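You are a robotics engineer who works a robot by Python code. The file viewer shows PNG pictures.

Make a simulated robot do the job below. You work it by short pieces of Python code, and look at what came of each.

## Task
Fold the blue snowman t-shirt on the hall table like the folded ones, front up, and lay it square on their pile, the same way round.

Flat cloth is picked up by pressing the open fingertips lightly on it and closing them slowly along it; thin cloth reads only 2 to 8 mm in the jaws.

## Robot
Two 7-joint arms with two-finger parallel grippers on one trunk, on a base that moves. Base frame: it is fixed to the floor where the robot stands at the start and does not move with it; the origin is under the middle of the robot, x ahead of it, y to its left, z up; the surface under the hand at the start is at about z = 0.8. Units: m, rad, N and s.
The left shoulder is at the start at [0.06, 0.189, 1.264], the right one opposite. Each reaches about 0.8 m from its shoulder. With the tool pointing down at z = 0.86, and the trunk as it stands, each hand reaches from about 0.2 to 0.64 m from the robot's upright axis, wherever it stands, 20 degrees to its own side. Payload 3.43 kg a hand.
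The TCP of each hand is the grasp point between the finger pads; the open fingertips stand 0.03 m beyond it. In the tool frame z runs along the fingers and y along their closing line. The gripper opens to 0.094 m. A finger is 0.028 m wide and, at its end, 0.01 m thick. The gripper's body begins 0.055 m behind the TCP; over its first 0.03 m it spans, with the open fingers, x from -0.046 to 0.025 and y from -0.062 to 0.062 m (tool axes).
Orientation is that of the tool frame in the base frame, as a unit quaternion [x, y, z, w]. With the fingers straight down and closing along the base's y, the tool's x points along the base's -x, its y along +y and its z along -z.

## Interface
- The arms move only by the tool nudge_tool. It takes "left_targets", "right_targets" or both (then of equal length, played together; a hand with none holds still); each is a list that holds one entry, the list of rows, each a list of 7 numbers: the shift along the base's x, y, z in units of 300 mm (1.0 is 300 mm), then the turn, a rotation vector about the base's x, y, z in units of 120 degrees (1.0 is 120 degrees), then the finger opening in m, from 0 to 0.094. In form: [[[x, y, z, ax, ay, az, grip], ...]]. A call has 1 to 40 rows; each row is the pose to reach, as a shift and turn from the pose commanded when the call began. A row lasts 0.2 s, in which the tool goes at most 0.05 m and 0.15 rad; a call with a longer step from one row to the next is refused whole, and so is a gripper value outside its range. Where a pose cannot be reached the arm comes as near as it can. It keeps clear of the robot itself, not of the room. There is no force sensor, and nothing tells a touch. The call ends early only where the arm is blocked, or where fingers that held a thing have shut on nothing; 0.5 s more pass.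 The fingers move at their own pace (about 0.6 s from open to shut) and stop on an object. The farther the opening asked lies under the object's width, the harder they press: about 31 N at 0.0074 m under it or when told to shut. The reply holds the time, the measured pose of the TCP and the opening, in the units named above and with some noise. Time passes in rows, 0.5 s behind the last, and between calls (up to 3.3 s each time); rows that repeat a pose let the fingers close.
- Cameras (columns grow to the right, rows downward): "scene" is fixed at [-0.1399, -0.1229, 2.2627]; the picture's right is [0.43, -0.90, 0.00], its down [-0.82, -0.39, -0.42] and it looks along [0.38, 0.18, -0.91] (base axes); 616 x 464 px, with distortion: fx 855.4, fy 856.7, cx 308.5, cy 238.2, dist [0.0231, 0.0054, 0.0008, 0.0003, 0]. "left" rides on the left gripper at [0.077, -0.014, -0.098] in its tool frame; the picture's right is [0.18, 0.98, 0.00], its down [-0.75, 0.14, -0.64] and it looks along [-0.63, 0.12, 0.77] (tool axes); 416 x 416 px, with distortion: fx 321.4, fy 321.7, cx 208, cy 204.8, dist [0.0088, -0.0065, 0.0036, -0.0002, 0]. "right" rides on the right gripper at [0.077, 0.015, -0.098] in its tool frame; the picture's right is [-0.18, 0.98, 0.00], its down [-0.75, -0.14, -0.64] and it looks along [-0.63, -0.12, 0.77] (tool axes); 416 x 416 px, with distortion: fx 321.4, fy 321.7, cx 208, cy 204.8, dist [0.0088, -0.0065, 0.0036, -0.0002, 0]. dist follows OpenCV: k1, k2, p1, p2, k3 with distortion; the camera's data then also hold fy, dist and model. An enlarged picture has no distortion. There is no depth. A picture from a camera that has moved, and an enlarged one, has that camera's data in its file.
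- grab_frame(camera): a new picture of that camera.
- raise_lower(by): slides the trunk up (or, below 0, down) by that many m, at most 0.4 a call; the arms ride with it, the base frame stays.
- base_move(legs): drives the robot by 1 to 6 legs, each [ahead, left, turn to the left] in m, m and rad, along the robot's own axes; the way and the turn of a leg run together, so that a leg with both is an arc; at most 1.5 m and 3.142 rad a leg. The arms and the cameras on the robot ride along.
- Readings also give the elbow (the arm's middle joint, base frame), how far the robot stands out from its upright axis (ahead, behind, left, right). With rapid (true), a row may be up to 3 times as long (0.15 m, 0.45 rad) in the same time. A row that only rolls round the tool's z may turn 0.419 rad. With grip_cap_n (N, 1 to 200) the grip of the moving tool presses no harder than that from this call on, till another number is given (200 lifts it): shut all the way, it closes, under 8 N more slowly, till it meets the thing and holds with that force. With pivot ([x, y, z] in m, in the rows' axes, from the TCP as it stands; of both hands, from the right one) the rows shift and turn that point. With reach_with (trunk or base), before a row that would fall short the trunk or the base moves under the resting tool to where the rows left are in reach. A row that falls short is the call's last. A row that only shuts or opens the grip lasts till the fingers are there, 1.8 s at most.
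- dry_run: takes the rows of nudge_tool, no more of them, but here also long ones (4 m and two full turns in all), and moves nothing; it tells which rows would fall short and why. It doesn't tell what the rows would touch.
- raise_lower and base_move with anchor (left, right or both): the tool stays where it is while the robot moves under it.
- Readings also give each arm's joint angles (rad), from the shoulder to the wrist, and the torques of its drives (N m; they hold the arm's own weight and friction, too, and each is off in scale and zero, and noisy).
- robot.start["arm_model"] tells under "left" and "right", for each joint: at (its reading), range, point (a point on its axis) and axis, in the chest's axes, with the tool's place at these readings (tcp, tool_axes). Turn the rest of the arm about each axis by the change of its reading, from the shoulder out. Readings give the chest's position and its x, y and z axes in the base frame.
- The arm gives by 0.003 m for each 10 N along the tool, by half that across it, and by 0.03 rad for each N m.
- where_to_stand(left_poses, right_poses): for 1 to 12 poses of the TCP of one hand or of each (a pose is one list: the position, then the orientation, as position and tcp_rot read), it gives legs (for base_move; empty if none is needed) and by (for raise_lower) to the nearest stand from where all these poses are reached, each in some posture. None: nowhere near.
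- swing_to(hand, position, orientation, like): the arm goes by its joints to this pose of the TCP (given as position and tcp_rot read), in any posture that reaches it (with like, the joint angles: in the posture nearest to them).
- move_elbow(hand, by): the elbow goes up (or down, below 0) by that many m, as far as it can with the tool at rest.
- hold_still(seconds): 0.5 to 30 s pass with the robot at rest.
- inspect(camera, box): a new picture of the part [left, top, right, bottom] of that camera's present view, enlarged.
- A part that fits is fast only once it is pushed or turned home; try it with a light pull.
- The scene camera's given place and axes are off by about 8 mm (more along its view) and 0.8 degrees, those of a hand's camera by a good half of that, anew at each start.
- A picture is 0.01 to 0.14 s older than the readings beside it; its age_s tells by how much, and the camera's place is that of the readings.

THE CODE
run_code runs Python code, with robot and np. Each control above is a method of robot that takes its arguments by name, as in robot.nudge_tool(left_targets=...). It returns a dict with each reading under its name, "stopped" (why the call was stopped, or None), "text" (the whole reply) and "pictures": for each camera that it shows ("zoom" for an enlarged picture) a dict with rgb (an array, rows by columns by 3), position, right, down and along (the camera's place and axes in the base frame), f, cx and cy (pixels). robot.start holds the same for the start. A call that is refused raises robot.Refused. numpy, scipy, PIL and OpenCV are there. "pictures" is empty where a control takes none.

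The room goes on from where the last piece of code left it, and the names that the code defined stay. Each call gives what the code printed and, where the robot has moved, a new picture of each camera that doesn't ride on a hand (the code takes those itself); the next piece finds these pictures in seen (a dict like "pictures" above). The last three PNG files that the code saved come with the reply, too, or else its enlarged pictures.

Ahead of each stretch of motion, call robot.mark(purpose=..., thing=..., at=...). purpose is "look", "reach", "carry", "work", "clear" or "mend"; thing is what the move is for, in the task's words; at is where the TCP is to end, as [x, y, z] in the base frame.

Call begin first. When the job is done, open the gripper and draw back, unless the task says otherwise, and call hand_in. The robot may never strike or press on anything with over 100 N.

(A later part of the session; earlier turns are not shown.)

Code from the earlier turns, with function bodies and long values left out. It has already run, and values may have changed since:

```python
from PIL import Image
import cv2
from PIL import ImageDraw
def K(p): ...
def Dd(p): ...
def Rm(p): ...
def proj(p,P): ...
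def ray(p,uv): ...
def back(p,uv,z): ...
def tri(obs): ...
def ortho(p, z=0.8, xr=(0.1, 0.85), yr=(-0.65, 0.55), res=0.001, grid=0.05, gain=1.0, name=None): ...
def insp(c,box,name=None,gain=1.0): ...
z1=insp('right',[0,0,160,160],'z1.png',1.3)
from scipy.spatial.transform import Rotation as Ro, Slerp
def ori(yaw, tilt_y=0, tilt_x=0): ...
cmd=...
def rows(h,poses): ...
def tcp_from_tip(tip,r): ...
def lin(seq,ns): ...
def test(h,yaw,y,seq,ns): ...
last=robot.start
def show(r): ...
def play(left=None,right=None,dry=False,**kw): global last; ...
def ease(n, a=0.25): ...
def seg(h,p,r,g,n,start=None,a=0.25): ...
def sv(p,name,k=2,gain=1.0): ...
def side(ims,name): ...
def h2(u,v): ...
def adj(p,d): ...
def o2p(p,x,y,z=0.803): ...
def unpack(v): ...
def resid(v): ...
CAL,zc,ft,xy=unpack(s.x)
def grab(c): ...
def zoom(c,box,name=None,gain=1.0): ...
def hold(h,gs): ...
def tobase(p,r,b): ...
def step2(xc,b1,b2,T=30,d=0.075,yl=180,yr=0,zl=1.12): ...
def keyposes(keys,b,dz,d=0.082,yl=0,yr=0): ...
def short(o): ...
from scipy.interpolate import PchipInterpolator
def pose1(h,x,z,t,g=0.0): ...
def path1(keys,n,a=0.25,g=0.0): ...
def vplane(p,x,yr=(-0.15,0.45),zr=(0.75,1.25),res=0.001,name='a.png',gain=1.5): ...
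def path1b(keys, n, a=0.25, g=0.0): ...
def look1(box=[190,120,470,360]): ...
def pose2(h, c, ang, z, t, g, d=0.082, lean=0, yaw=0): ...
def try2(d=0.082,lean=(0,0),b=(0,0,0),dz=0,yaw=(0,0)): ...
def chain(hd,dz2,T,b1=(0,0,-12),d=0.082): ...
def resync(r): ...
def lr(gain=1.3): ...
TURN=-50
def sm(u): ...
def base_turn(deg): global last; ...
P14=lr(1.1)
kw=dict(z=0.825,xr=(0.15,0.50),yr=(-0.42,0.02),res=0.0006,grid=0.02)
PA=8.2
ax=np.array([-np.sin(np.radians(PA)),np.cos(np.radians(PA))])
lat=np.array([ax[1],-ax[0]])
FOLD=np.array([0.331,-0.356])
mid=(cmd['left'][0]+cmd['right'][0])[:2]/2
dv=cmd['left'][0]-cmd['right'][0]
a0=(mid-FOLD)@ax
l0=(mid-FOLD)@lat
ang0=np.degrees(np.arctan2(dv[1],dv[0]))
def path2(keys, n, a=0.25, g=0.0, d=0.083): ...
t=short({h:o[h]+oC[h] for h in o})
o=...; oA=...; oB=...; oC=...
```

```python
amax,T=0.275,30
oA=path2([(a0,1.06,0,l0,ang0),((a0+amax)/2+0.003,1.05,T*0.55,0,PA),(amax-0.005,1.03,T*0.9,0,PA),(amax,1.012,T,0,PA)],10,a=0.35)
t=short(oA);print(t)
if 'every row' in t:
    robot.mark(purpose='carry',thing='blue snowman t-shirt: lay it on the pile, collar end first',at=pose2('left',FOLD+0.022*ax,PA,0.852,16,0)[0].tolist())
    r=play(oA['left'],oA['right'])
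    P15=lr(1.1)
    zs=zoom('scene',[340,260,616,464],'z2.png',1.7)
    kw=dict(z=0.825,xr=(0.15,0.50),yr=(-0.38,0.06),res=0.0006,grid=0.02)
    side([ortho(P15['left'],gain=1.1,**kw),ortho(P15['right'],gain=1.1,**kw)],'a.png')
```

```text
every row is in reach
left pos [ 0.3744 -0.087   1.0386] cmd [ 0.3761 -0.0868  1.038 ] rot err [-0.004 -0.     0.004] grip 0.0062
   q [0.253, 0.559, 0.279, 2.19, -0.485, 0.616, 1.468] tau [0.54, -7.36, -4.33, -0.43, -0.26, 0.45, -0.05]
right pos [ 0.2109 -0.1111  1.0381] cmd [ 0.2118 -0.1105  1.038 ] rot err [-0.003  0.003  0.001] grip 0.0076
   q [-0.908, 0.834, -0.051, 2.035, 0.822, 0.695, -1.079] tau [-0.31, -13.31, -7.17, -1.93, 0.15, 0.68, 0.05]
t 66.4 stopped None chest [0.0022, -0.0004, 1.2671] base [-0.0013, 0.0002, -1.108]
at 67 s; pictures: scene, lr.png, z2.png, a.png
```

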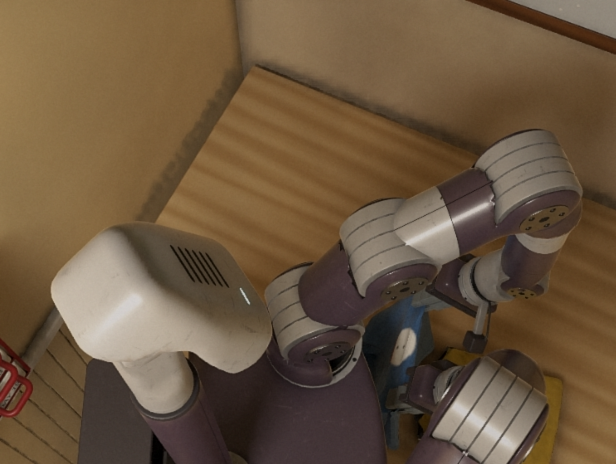

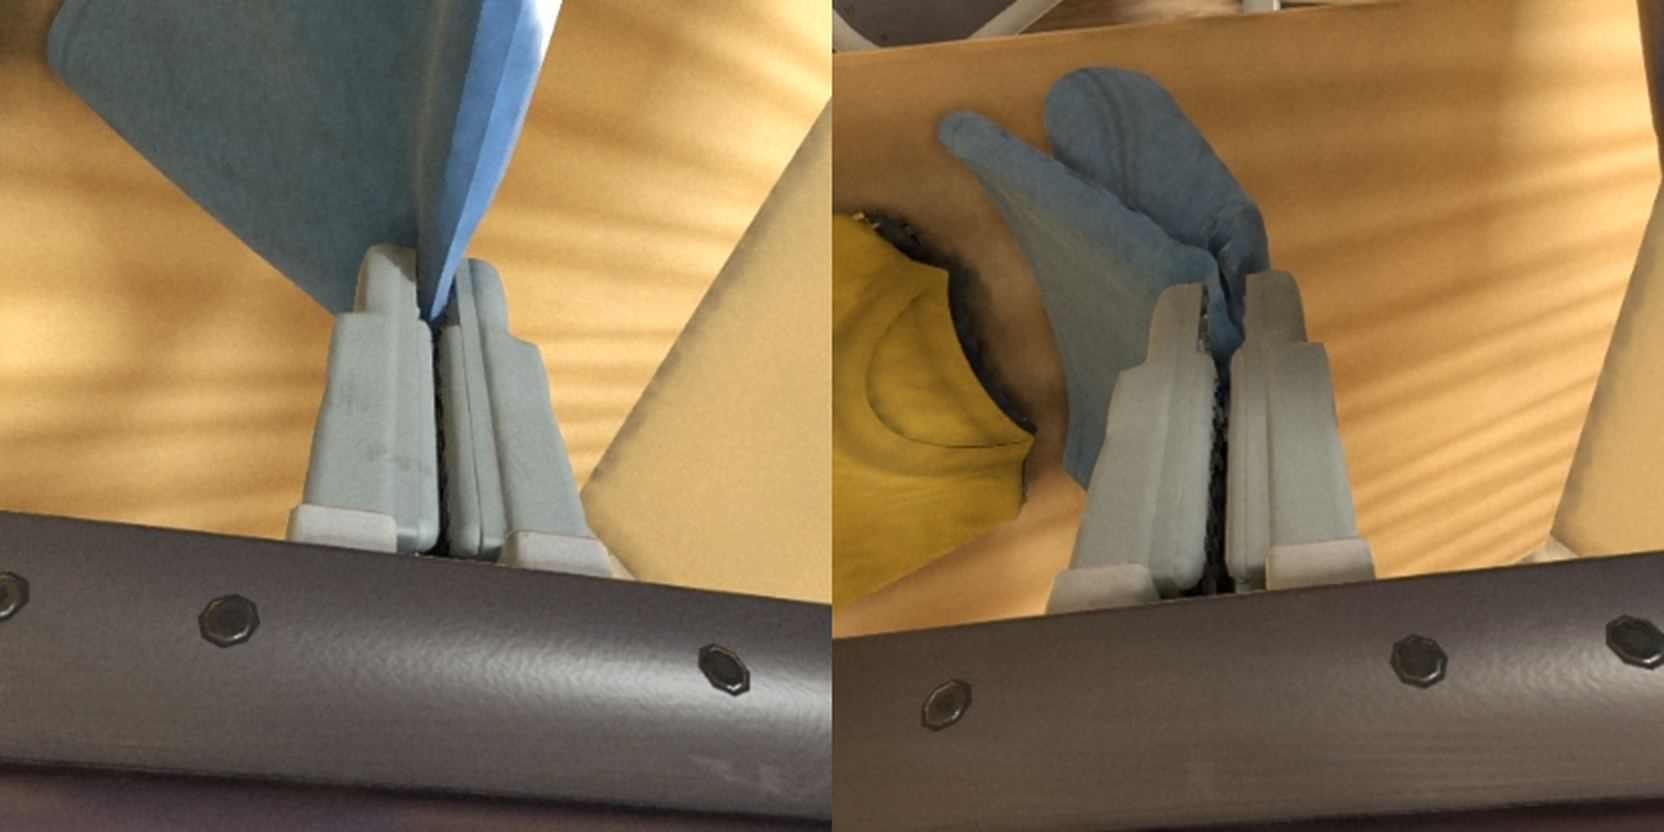

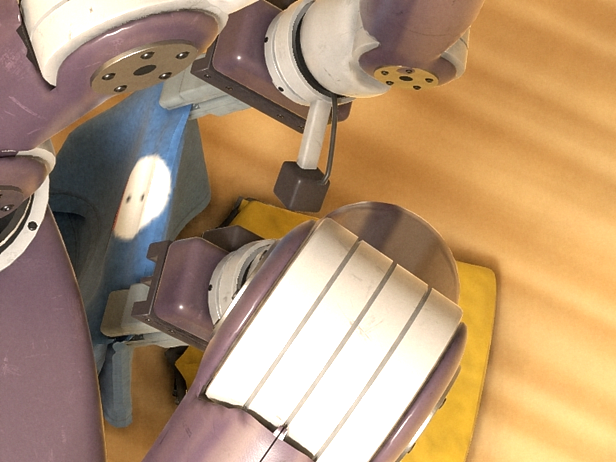

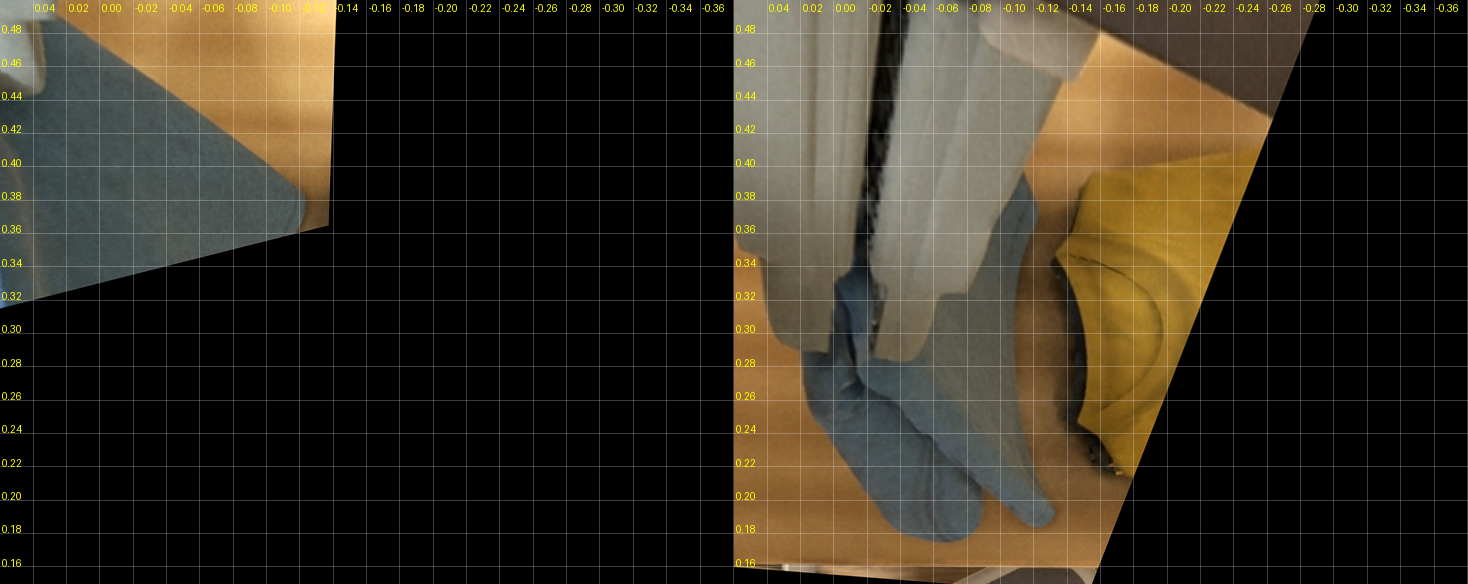

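```python
oB=path2([(amax,1.012,T,0,PA),(0.255,1.003,T,0.001,PA),(0.225,1.001,T,0.002,PA),(0.19,0.998,T-2,0.002,PA),(0.16,0.985,T-4,0.002,PA),(0.12,0.955,22,0.002,PA)],15,a=0.25)
t=short(oB);print(t)
def look2():
    P=lr(1.2)
    P['zs']=zoom('scene',[380,290,616,464],'z2.png',1.7)
    kw=dict(z=0.835,xr=(0.15,0.50),yr=(-0.40,-0.02),res=0.0006,grid=0.02)
    side([ortho(P['left'],gain=1.2,**kw),ortho(P['right'],gain=1.2,**kw),ortho(P['zs'],gain=1.7,**kw)],'a.png')
    return P
if 'every row' in t:
    r=play(oB['left'],oB['right'])
    P16=look2()
```

```text
every row is in reach
left pos [ 0.3976 -0.236   0.9829] cmd [ 0.3996 -0.2362  0.9828] rot err [-0.002 -0.001 -0.001] grip 0.0062
   q [0.086, 0.873, 0.182, 1.742, -0.232, 0.71, 1.367] tau [0.32, -9.69, -5.51, -2.12, -0.39, 0.24, -0.1]
right pos [ 0.2348 -0.26    0.9833] cmd [ 0.2353 -0.2599  0.9828] rot err [0.001 0.007 0.001] grip 0.0076
   q [-0.635, 1.049, -0.068, 1.728, 0.478, 0.723, -1.019] tau [-0.34, -14.98, -7.86, -2.37, -0.1, 0.56, 0.01]
t 70.3 stopped None chest [0.0022, -0.0016, 1.2671] base [-0.0013, 0.0002, -1.108]
at 71 s; pictures: scene, lr.png, z2.png, a.png
```

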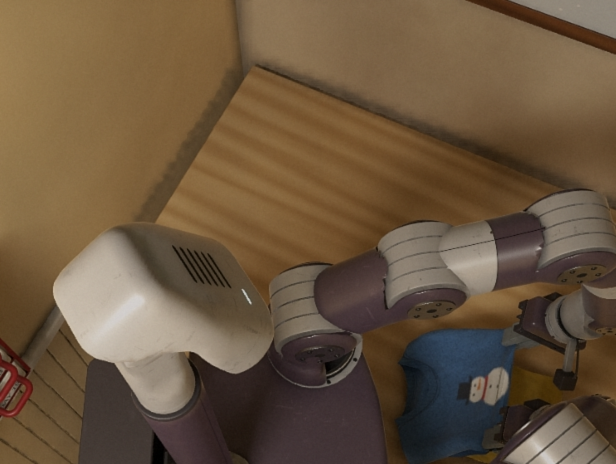

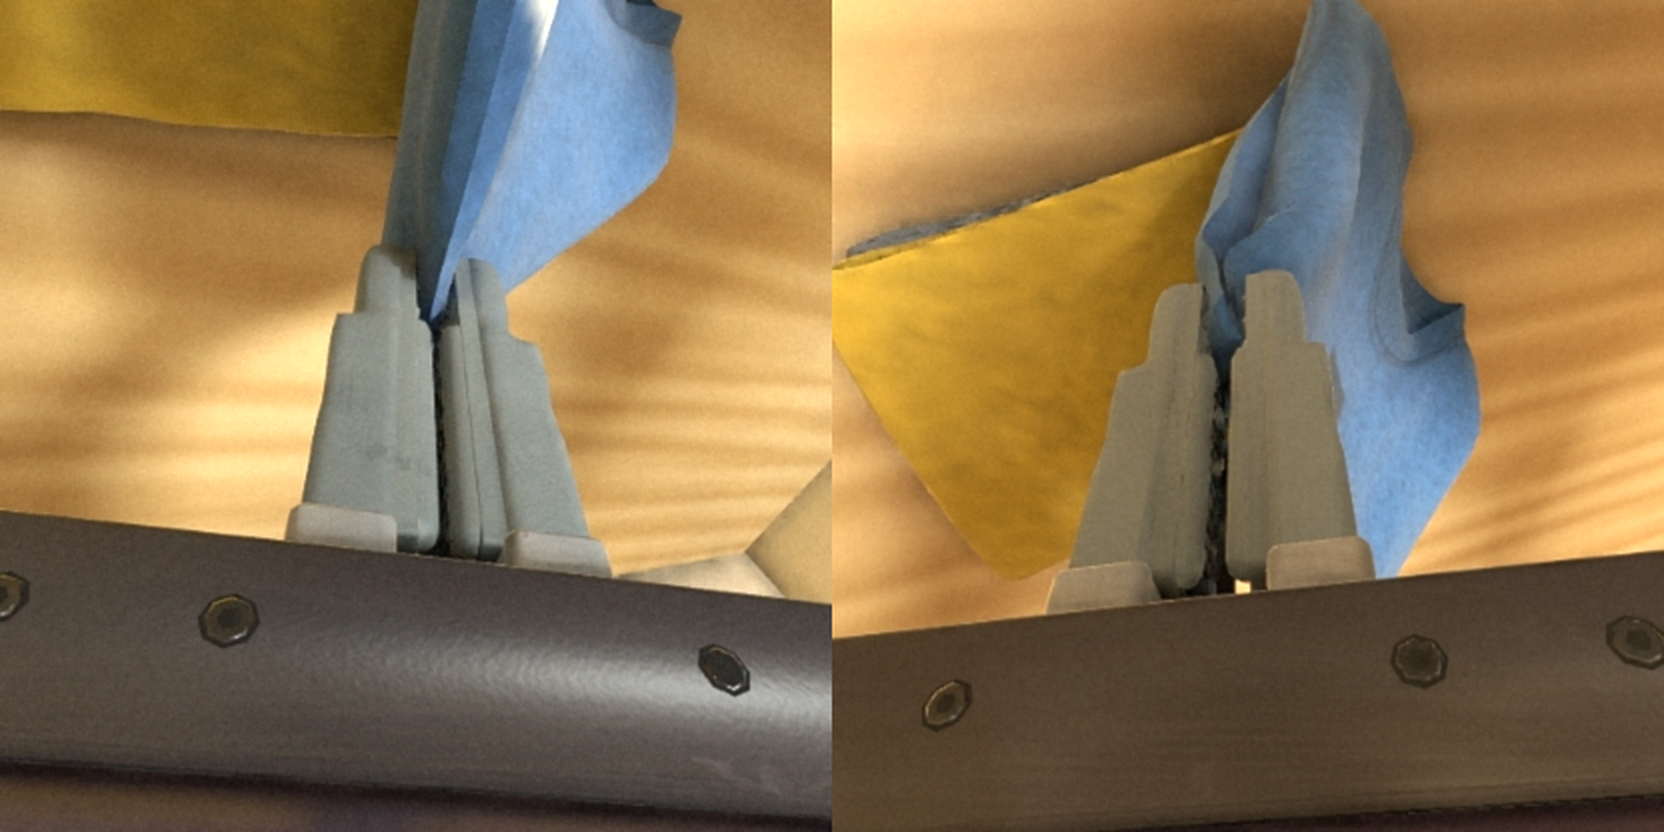

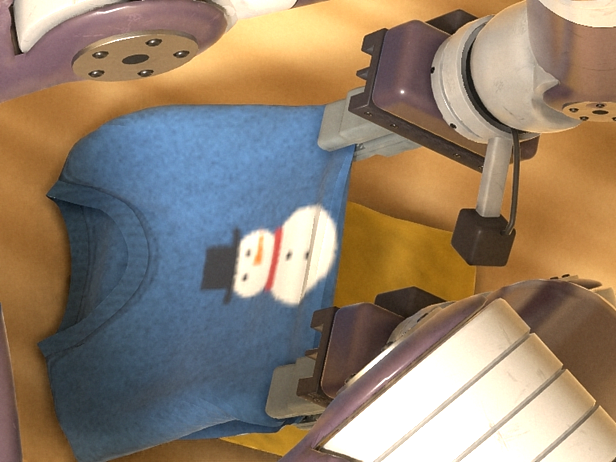

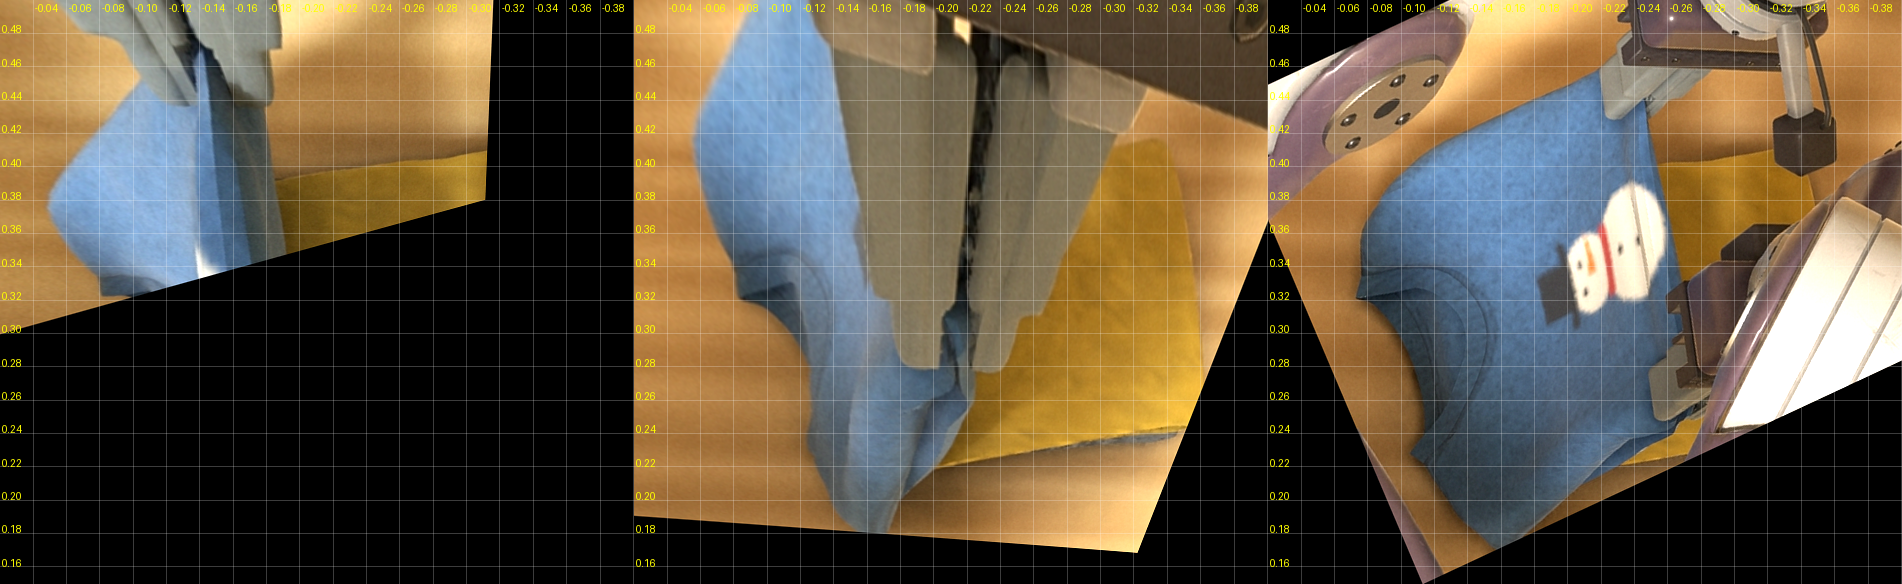

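```python
zr=zoom('right',[150,0,340,190],'z1.png',1.4)
zs=zoom('scene',[385,364,505,464],'z2.png',2.0)
zl=zoom('left',[180,0,360,180],'z3.png',1.3)
print(tri([(P16['right'],h2(1464-832,304)),(P16['zs'],(47,195)),(P16['left'],h2(682,14))]))
print(tri([(P16['right'],h2(1412-832,140)),(P16['zs'],(38,346))]))
```

```text
(array([ 0.32383823, -0.07496805,  0.82820493]), [0.0026324762565126084, 0.0017440197222494327, 0.002060970620080535])
(array([ 0.23782165, -0.10648002,  0.80868899]), [0.003976259816054166, 0.003976259816054182])
at 71 s; pictures: z1.png, z2.png, z3.png
```

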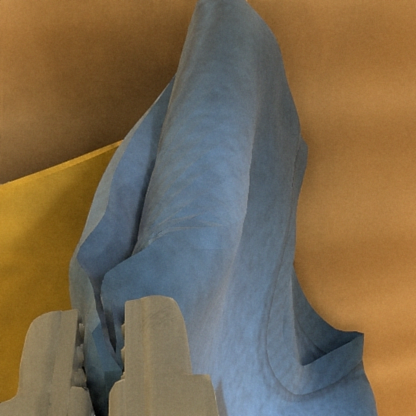

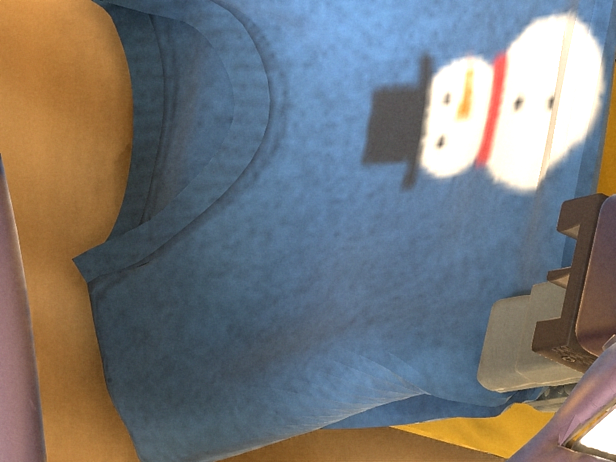

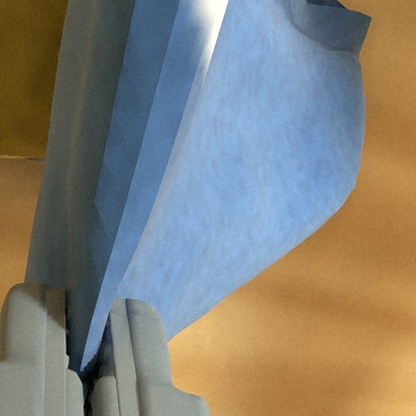

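```python
oC=path2([(0.12,0.955,22,0.002,PA),(0.085,0.922,19,0.002,PA),(0.052,0.887,17,0.002,PA),(0.024,0.856,16,0.002,PA)],12,a=0.3)
t=short(oC);print(t)
if 'every row' in t:
    r=play(oC['left'],oC['right'])
    P17=look2()
```

```text
every row is in reach
left pos [ 0.4112 -0.3284  0.886 ] cmd [ 0.4129 -0.3283  0.8848] rot err [0.    0.005 0.005] grip 0.0062
   q [0.026, 1.279, 0.106, 1.274, -0.133, 0.75, 1.335] tau [0.73, -11.64, -6.55, -3.38, -0.36, -0.14, 0.02]
right pos [ 0.2481 -0.3516  0.885 ] cmd [ 0.2486 -0.352   0.8848] rot err [ 0.002  0.004 -0.001] grip 0.0077
   q [-0.51, 1.391, -0.084, 1.335, 0.314, 0.719, -0.995] tau [0.69, -16.43, -8.39, -2.83, -0.12, 0.38, 0.01]
t 73.4 stopped None chest [0.0018, -0.0018, 1.2671] base [-0.0013, 0.0002, -1.108]
at 73 s; pictures: scene, lr.png, z2.png, a.png
```

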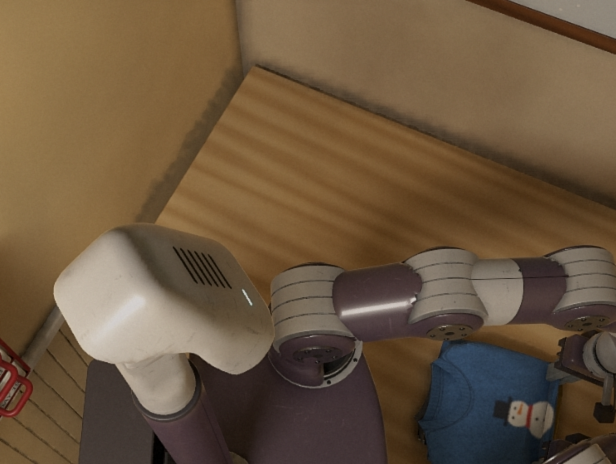

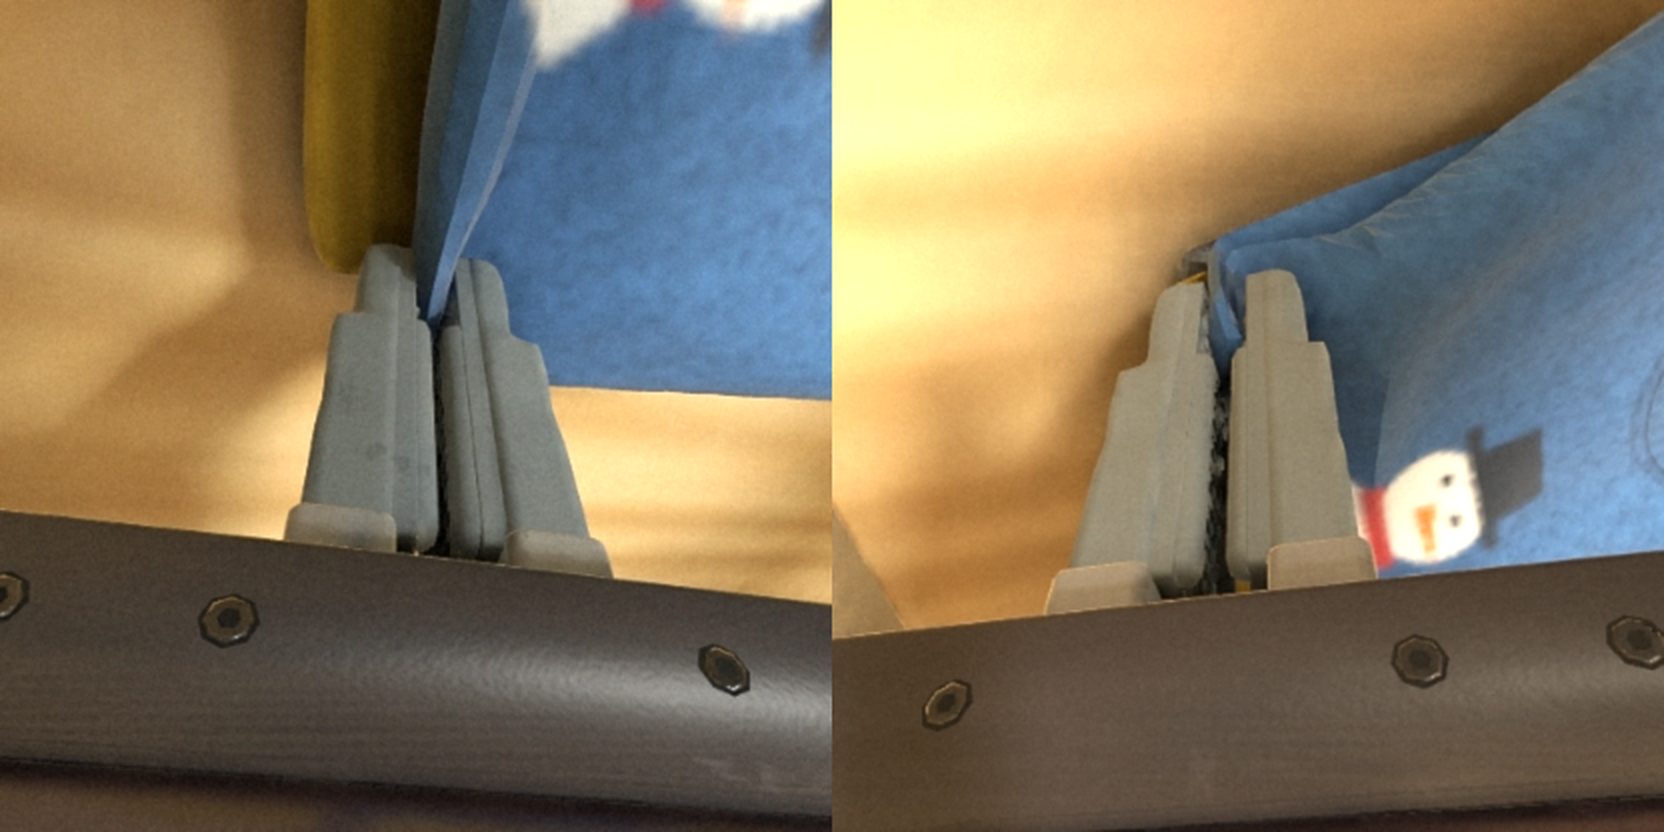

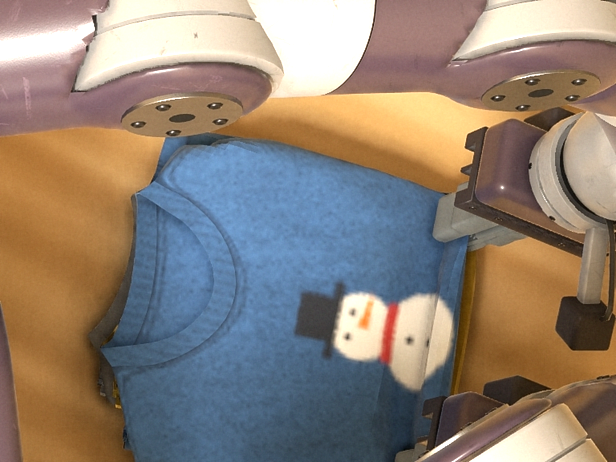

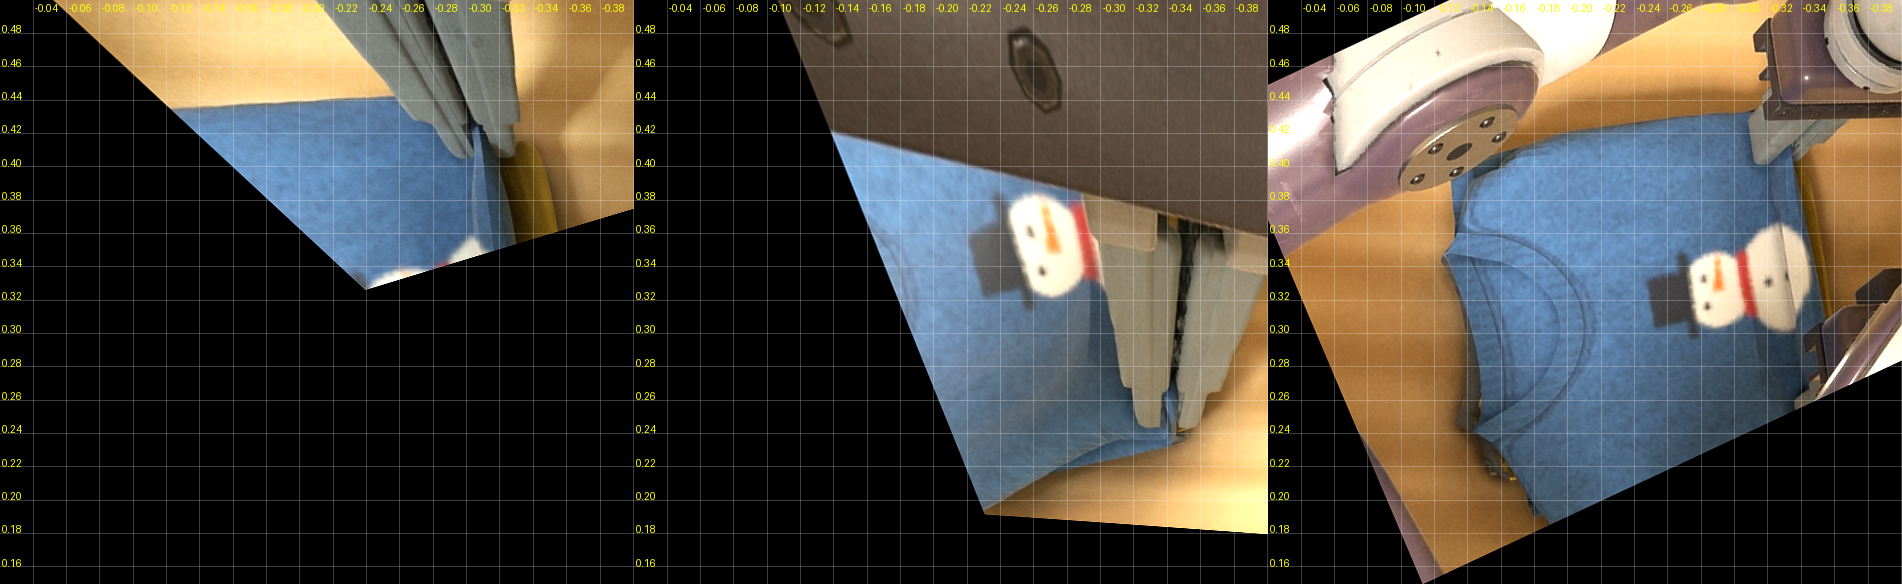

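```python
def poseP(a,l,z,tx,g,yaw=0,ty=0):
    # fingertip at pile coordinates (a along the axis from the fold edge, l toward the far side)
    r=Ro.from_euler('z',PA,degrees=True)*Ro.from_euler('x',tx,degrees=True)*ori(yaw,ty,0)
    c=FOLD+a*ax+l*lat
    return (tcp_from_tip([c[0],c[1],z],r),r,g)
lR=0.002-0.083
rel_keys=[(0.023,0.854,20,0.0),(0.022,0.853,24,0.0),(0.022,0.853,26,0.014),(0.022,0.854,26,0.02),(0.017,0.855,26,0.02),(0.009,0.857,25,0.02),(0.0,0.861,24,0.021),(-0.008,0.868,22,0.023),(-0.012,0.88,19,0.027)]
R=[poseP(a,lR,z,t,g) for a,z,t,g in rel_keys]
keys=np.array([(-0.012,lR,0.88,19,0.027),(0.0,lR,0.905,13,0.035),(0.06,-0.088,0.918,5,0.045),(0.165,-0.10,0.915,0,0.05)])
s=np.r_[0,np.cumsum(np.linalg.norm(np.diff(keys[:,:3],axis=0),axis=1))];s/=s[-1]
R+=[poseP(*q) for q in PchipInterpolator(s,keys)(np.array([0.07,0.15,0.25,0.37,0.5,0.63,0.75,0.85,0.93,0.98,1.0]))]
t=play(right=R,dry=True)
```

```text
right hand would fall short: row 5, 6, 7, 8 (row 5: joint 6 at its end (1 is at the shoulder); short by 0.006 m and 0.017 rad; another posture of the arm reaches the last pose; with reach_with the robot looks for a place from which the rows are in reach)
at 73 s; pictures: scene
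```

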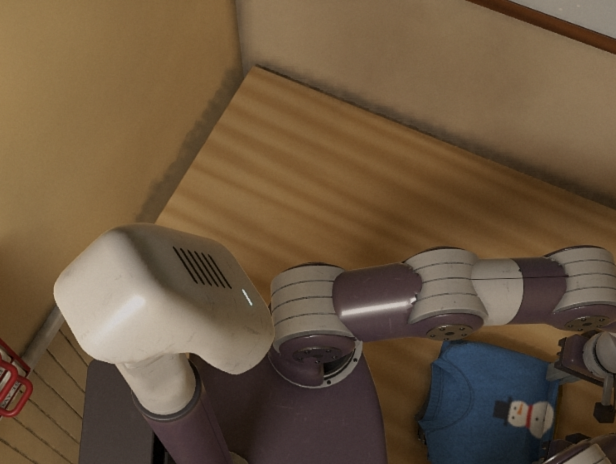

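```python
rel_keys=[(0.023,0.853,19,0.0),(0.022,0.852,21,0.014),(0.022,0.852,21,0.02),(0.017,0.853,21,0.02),(0.009,0.855,20,0.02),(0.0,0.859,19,0.021),(-0.008,0.867,17,0.023),(-0.012,0.88,15,0.027)]
R=[poseP(a,lR,z,t,g) for a,z,t,g in rel_keys]
keys=np.array([(-0.012,lR,0.88,15,0.027),(0.0,lR,0.905,11,0.035),(0.06,-0.088,0.918,5,0.045),(0.165,-0.10,0.915,0,0.05)])
s=np.r_[0,np.cumsum(np.linalg.norm(np.diff(keys[:,:3],axis=0),axis=1))];s/=s[-1]
R+=[poseP(*q) for q in PchipInterpolator(s,keys)(np.array([0.07,0.15,0.25,0.37,0.5,0.63,0.75,0.85,0.93,0.98,1.0]))]
t=play(right=R,dry=True)
def orthoP(p,z=0.84,ar=(-0.05,0.29),lr_=(-0.19,0.15),res=0.0005,gain=1.3,grid=0.02):
    # picture left = collar end, picture up = far side
    ls=np.arange(lr_[1],lr_[0],-res); as_=np.arange(ar[1],ar[0],-res)
    Lq,Aq=np.meshgrid(ls,as_,indexing='ij')
    XY=FOLD+Aq[...,None]*ax+Lq[...,None]*lat
    uv=proj(p,np.dstack([XY,np.full_like(Aq,z)])).reshape(Aq.shape+(2,)).astype(np.float32)
    I=Image.fromarray(np.clip(cv2.remap(p['rgb'],uv[...,0],uv[...,1],cv2.INTER_CUBIC)*gain,0,255).astype(np.uint8))
    d=ImageDraw.Draw(I,'RGBA')
    U=lambda a:(ar[1]-a)/res; V=lambda l:(lr_[1]-l)/res
    for l in np.arange(np.ceil(lr_[0]/grid)*grid,lr_[1],grid):
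        d.line([(0,V(l)),(I.width,V(l))],fill=(255,255,255,40)); d.text((2,V(l)-10),f'{l:.2f}',fill=(255,255,0,255))
    for a in np.arange(np.ceil(ar[0]/grid)*grid,ar[1],grid):
        d.line([(U(a),0),(U(a),I.height)],fill=(255,255,255,40)); d.text((U(a)+2,2),f'{a:.2f}',fill=(255,255,0,255))
    d.rectangle([U(0.224),V(0.09),U(0),V(-0.09)],outline=(255,0,0,160))
    return I
def look3(zz=0.845):
    P=lr(1.25)
    P['zs']=zoom('scene',[400,315,598,464],'z2.png',1.7)
    side([orthoP(P['right'],zz),orthoP(P['zs'],zz,gain=1.7)],'a.png')
    return P
if 'every row' in t:
    robot.mark(purpose='mend',thing='blue snowman t-shirt: its near shoulder unrolled; go to tuck it in',at=R[-1][0].tolist())
    r=play(right=R)
    P18=look3()
```

```text
every row is in reach
left pos [ 0.4111 -0.3283  0.8856] cmd [ 0.4129 -0.3283  0.8848] rot err [0.    0.003 0.005] grip 0.0062
   q [0.026, 1.281, 0.106, 1.272, -0.133, 0.749, 1.335] tau [0.0, -11.25, -6.04, -2.99, -0.16, 0.09, -0.08]
right pos [ 0.2076 -0.2072  0.9456] cmd [ 0.2085 -0.2069  0.945 ] rot err [-0.     0.002 -0.005] grip 0.0488
   q [-0.913, 0.923, 0.115, 1.96, -0.007, 0.145, -0.323] tau [0.26, -13.1, -7.25, -1.91, 0.04, 0.13, -0.01]
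t 77.5 stopped None chest [0.0019, -0.0012, 1.2671] base [-0.0013, 0.0002, -1.108]
at 78 s; pictures: scene, lr.png, z2.png, a.png
```

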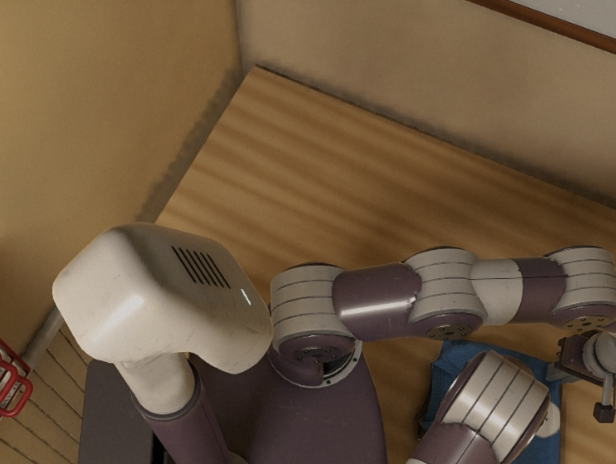

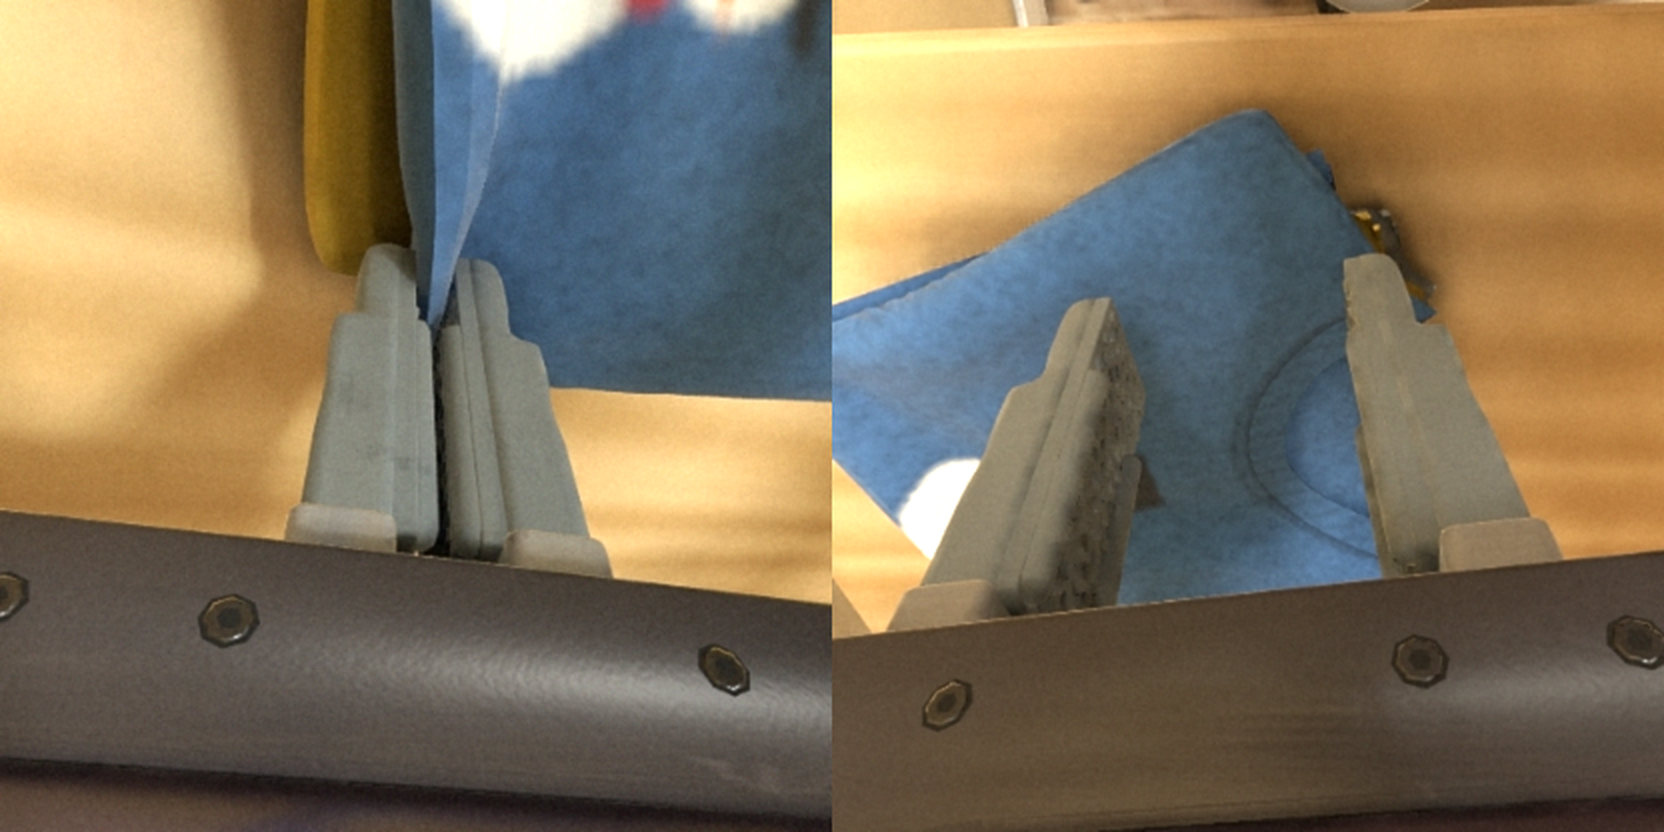

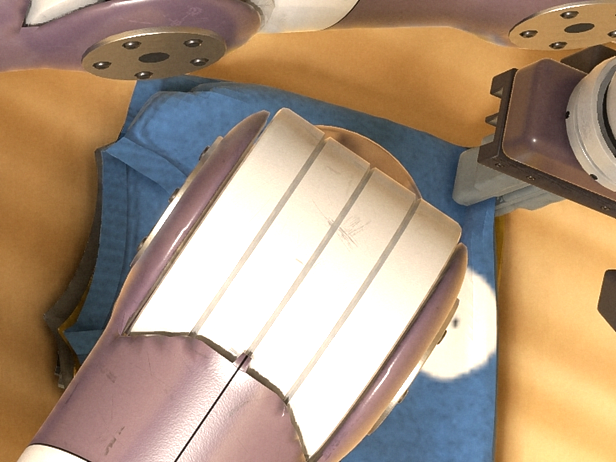

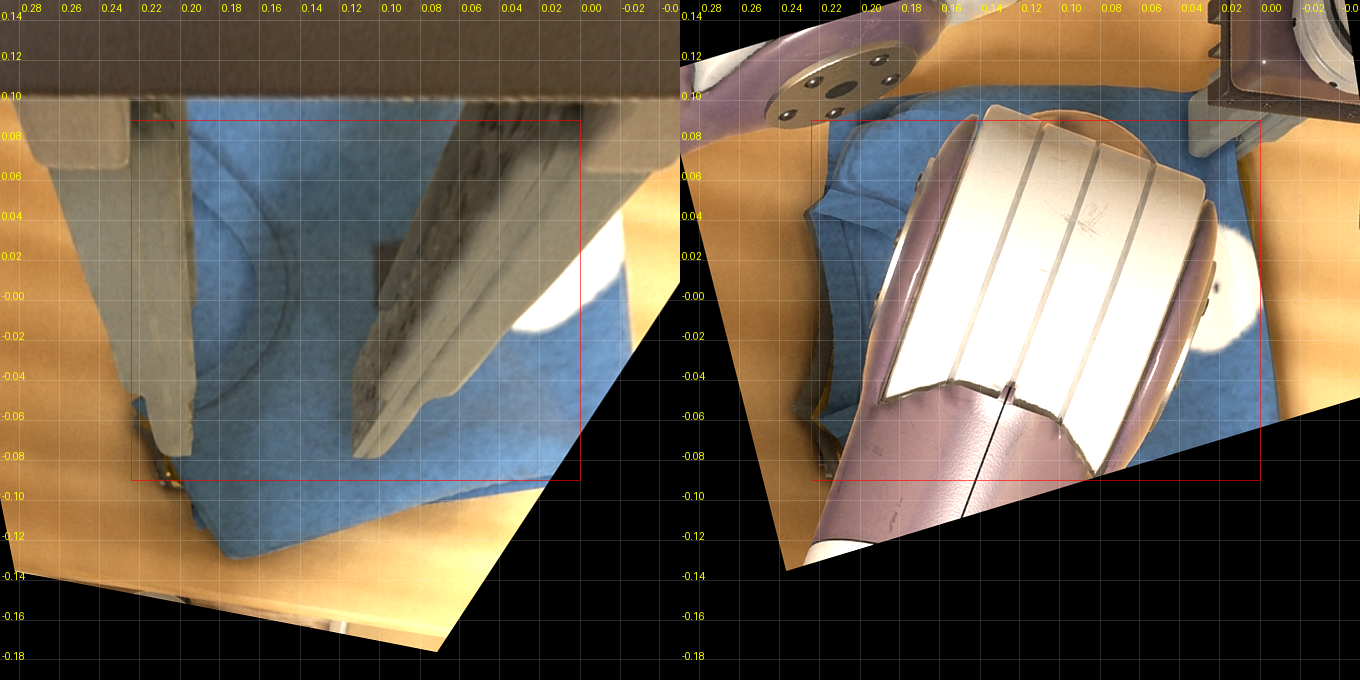

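```python
for yaw in [-90,90]:
    p=poseP(0.19,-0.068,0.885,0,0.034,yaw)
    R=seg('right',p[0],p[1],p[2],14)
    R2=R+[poseP(a,l,z,0,0.0,yaw) for a,l,z in [(0.19,-0.068,0.86),(0.19,-0.068,0.838),(0.183,-0.055,0.88),(0.17,-0.035,0.92),(0.16,-0.015,0.95),(0.16,0.0,0.93),(0.175,-0.03,0.90),(0.19,-0.06,0.88),(0.19,-0.068,0.845)]]
    print(yaw,end=' ');play(right=R2,dry=True)
zr=zoom('right',[190,40,320,170],'z1.png',1.6)
```

```text
-90 every row is in reach
90 every row is in reach
at 78 s; pictures: scene, z1.png
```

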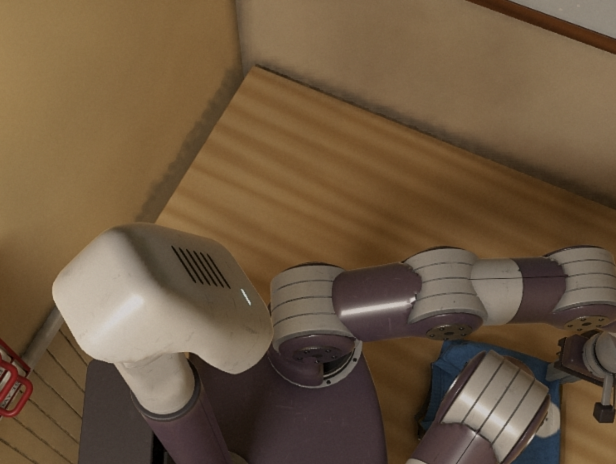

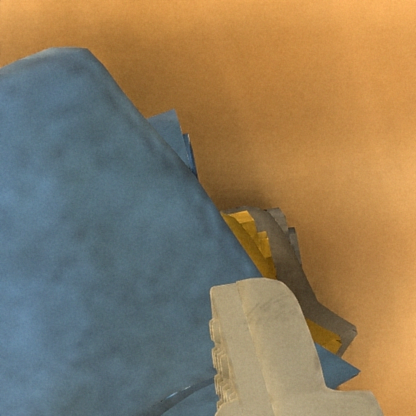

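```python
p=poseP(0.195,-0.07,0.885,0,0.036,-90)
R=seg('right',p[0],p[1],p[2],14)
r=play(right=R)
P19=look3()
zr=zoom('right',[90,40,330,280],'z1.png',1.6)
```

```text
left pos [ 0.4112 -0.3282  0.8856] cmd [ 0.4129 -0.3283  0.8848] rot err [0.    0.003 0.005] grip 0.0062
   q [0.026, 1.281, 0.106, 1.272, -0.134, 0.749, 1.335] tau [-0.3, -11.09, -6.35, -2.85, -0.11, 0.17, -0.02]
right pos [ 0.2329 -0.1719  0.9152] cmd [ 0.2339 -0.173   0.915 ] rot err [-0.     0.006 -0.002] grip 0.0358
   q [-1.018, 1.023, 0.136, 1.813, -0.012, 0.173, 1.356] tau [-0.01, -14.01, -7.48, -1.75, 0.02, -0.07, -0.02]
t 80.6 stopped None chest [0.0023, -0.0012, 1.2672] base [-0.0013, 0.0002, -1.108]
at 81 s; pictures: scene, z2.png, a.png, z1.png
```

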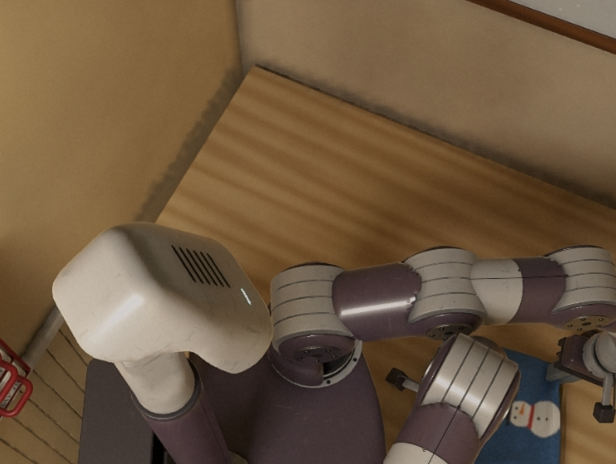

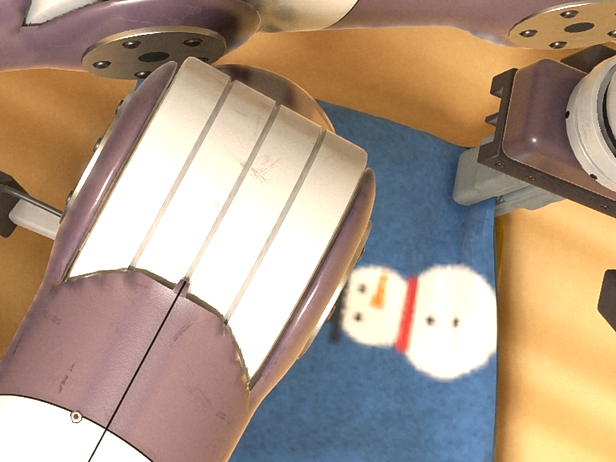

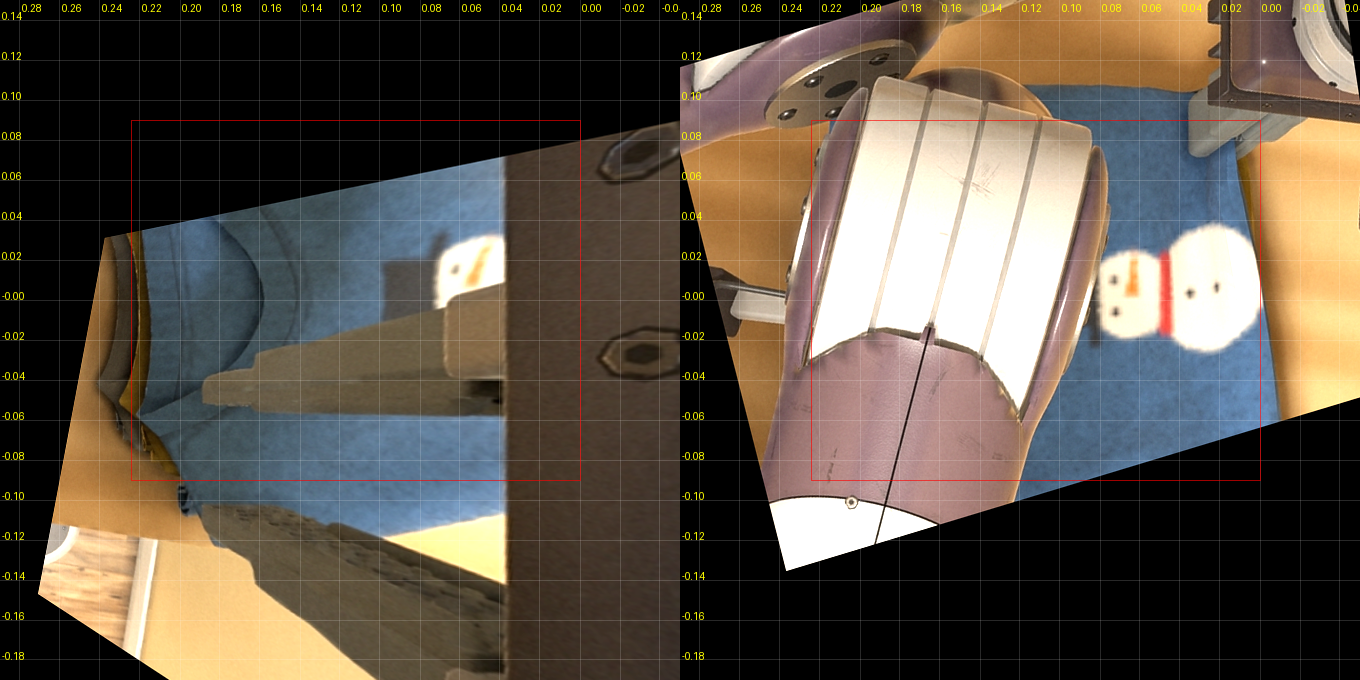

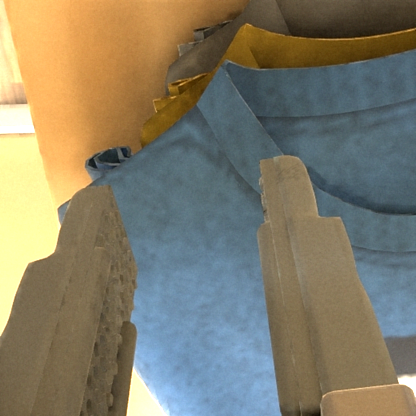

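```python
def AL(X): X=np.array(X); return np.round([(X[:2]-FOLD)@ax,(X[:2]-FOLD)@lat,X[2]],4)
zr19=zr
for nm,ob in {'blue tip':[(P18['right'],h2(1436-832,317)),(zr19,(226,61))],
              'yellow tip':[(P15['right'],h2(948-832,270)),(zr19,(246,24))],
              'yellow far tip':[(P15['right'],h2(1035-832,435)),(adj(z1,CAL['right']),(270,177))],
              'neck bottom':[(P18['right'],h2(1285-832,445)),(P19['right'],proj(P19['right'],[*(FOLD+0.158*ax+0.0*lat),0.845])[0])],
              'hat corner':[(P18['right'],h2(1166-832,503)),(P19['right'],proj(P19['right'],[*(FOLD+0.098*ax+0.02*lat),0.845])[0])],
              }.items():
    X,e=tri(ob);print(nm,AL(X),np.round(e,4))
zz=zoom('right',[115,70,205,160],'z1.png',1.7)
sv(P19['right'],'r.png',gain=1.4)
```

```text
blue tip [ 0.2236 -0.056   0.854 ] [0.001 0.001]
yellow tip [ 0.2207 -0.0491  0.8115] [0.0007 0.0007]
yellow far tip [0.2201 0.0504 0.82  ] [0.0004 0.0004]
neck bottom [ 0.163  -0.0025  0.8509] [0.0009 0.0009]
hat corner [0.1094 0.0155 0.8559] [0.0002 0.0002]
at 81 s; pictures: z1.png, r.png
```

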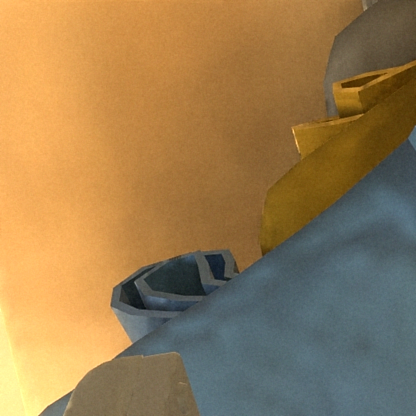

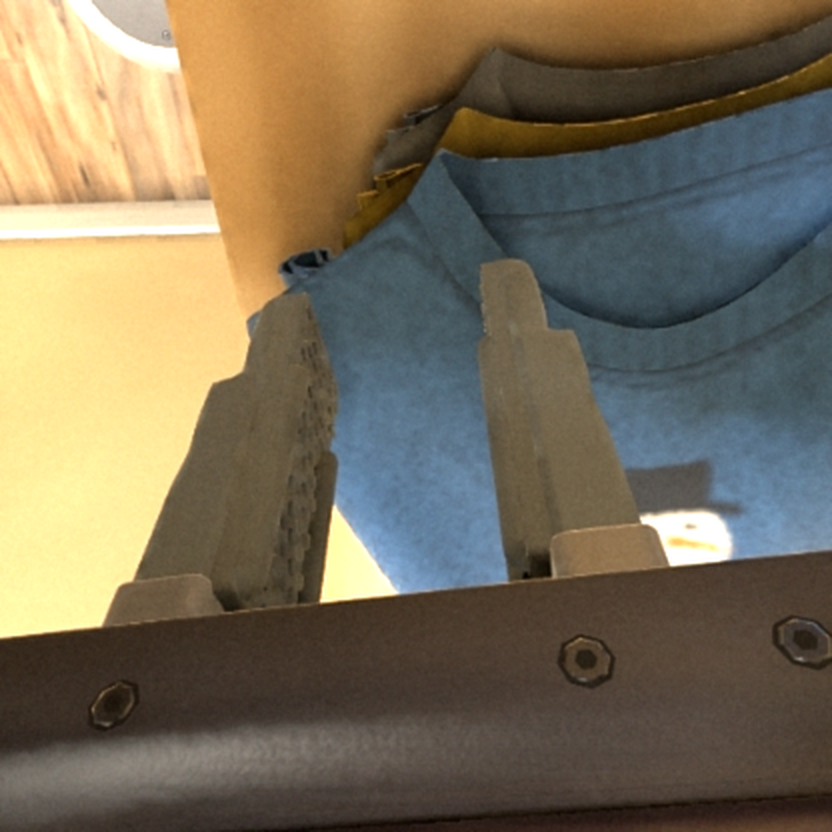

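```python
p=poseP(0.192,-0.069,0.833,0,0.036,-90)
r=play(right=seg('right',p[0],p[1],p[2],7,a=0.4))
P20={c:grab(c) for c in ['right']}
sv(P20['right'],'r.png',gain=1.4)
zr=zoom('right',[90,40,330,280],'z1.png',1.6)
```

```text
left pos [ 0.4094 -0.327   0.886 ] cmd [ 0.4129 -0.3283  0.8848] rot err [-0.002  0.003  0.005] grip 0.0062
   q [0.026, 1.286, 0.105, 1.267, -0.133, 0.752, 1.333] tau [0.47, -11.93, -6.67, -3.28, -0.24, 0.09, -0.08]
right pos [ 0.2316 -0.1736  0.8726] cmd [ 0.2353 -0.1758  0.863 ] rot err [ 0.005 -0.007  0.004] grip 0.0343
   q [-1.005, 1.143, 0.159, 1.714, 0.042, 0.119, 1.283] tau [2.34, -6.9, -4.79, -4.75, 0.09, -2.6, 0.09]
t 82.8 stopped None chest [-0.0007, 0.0012, 1.2673] base [-0.0015, 0.0003, -1.108]
at 84 s; pictures: scene, r.png, z1.png
```

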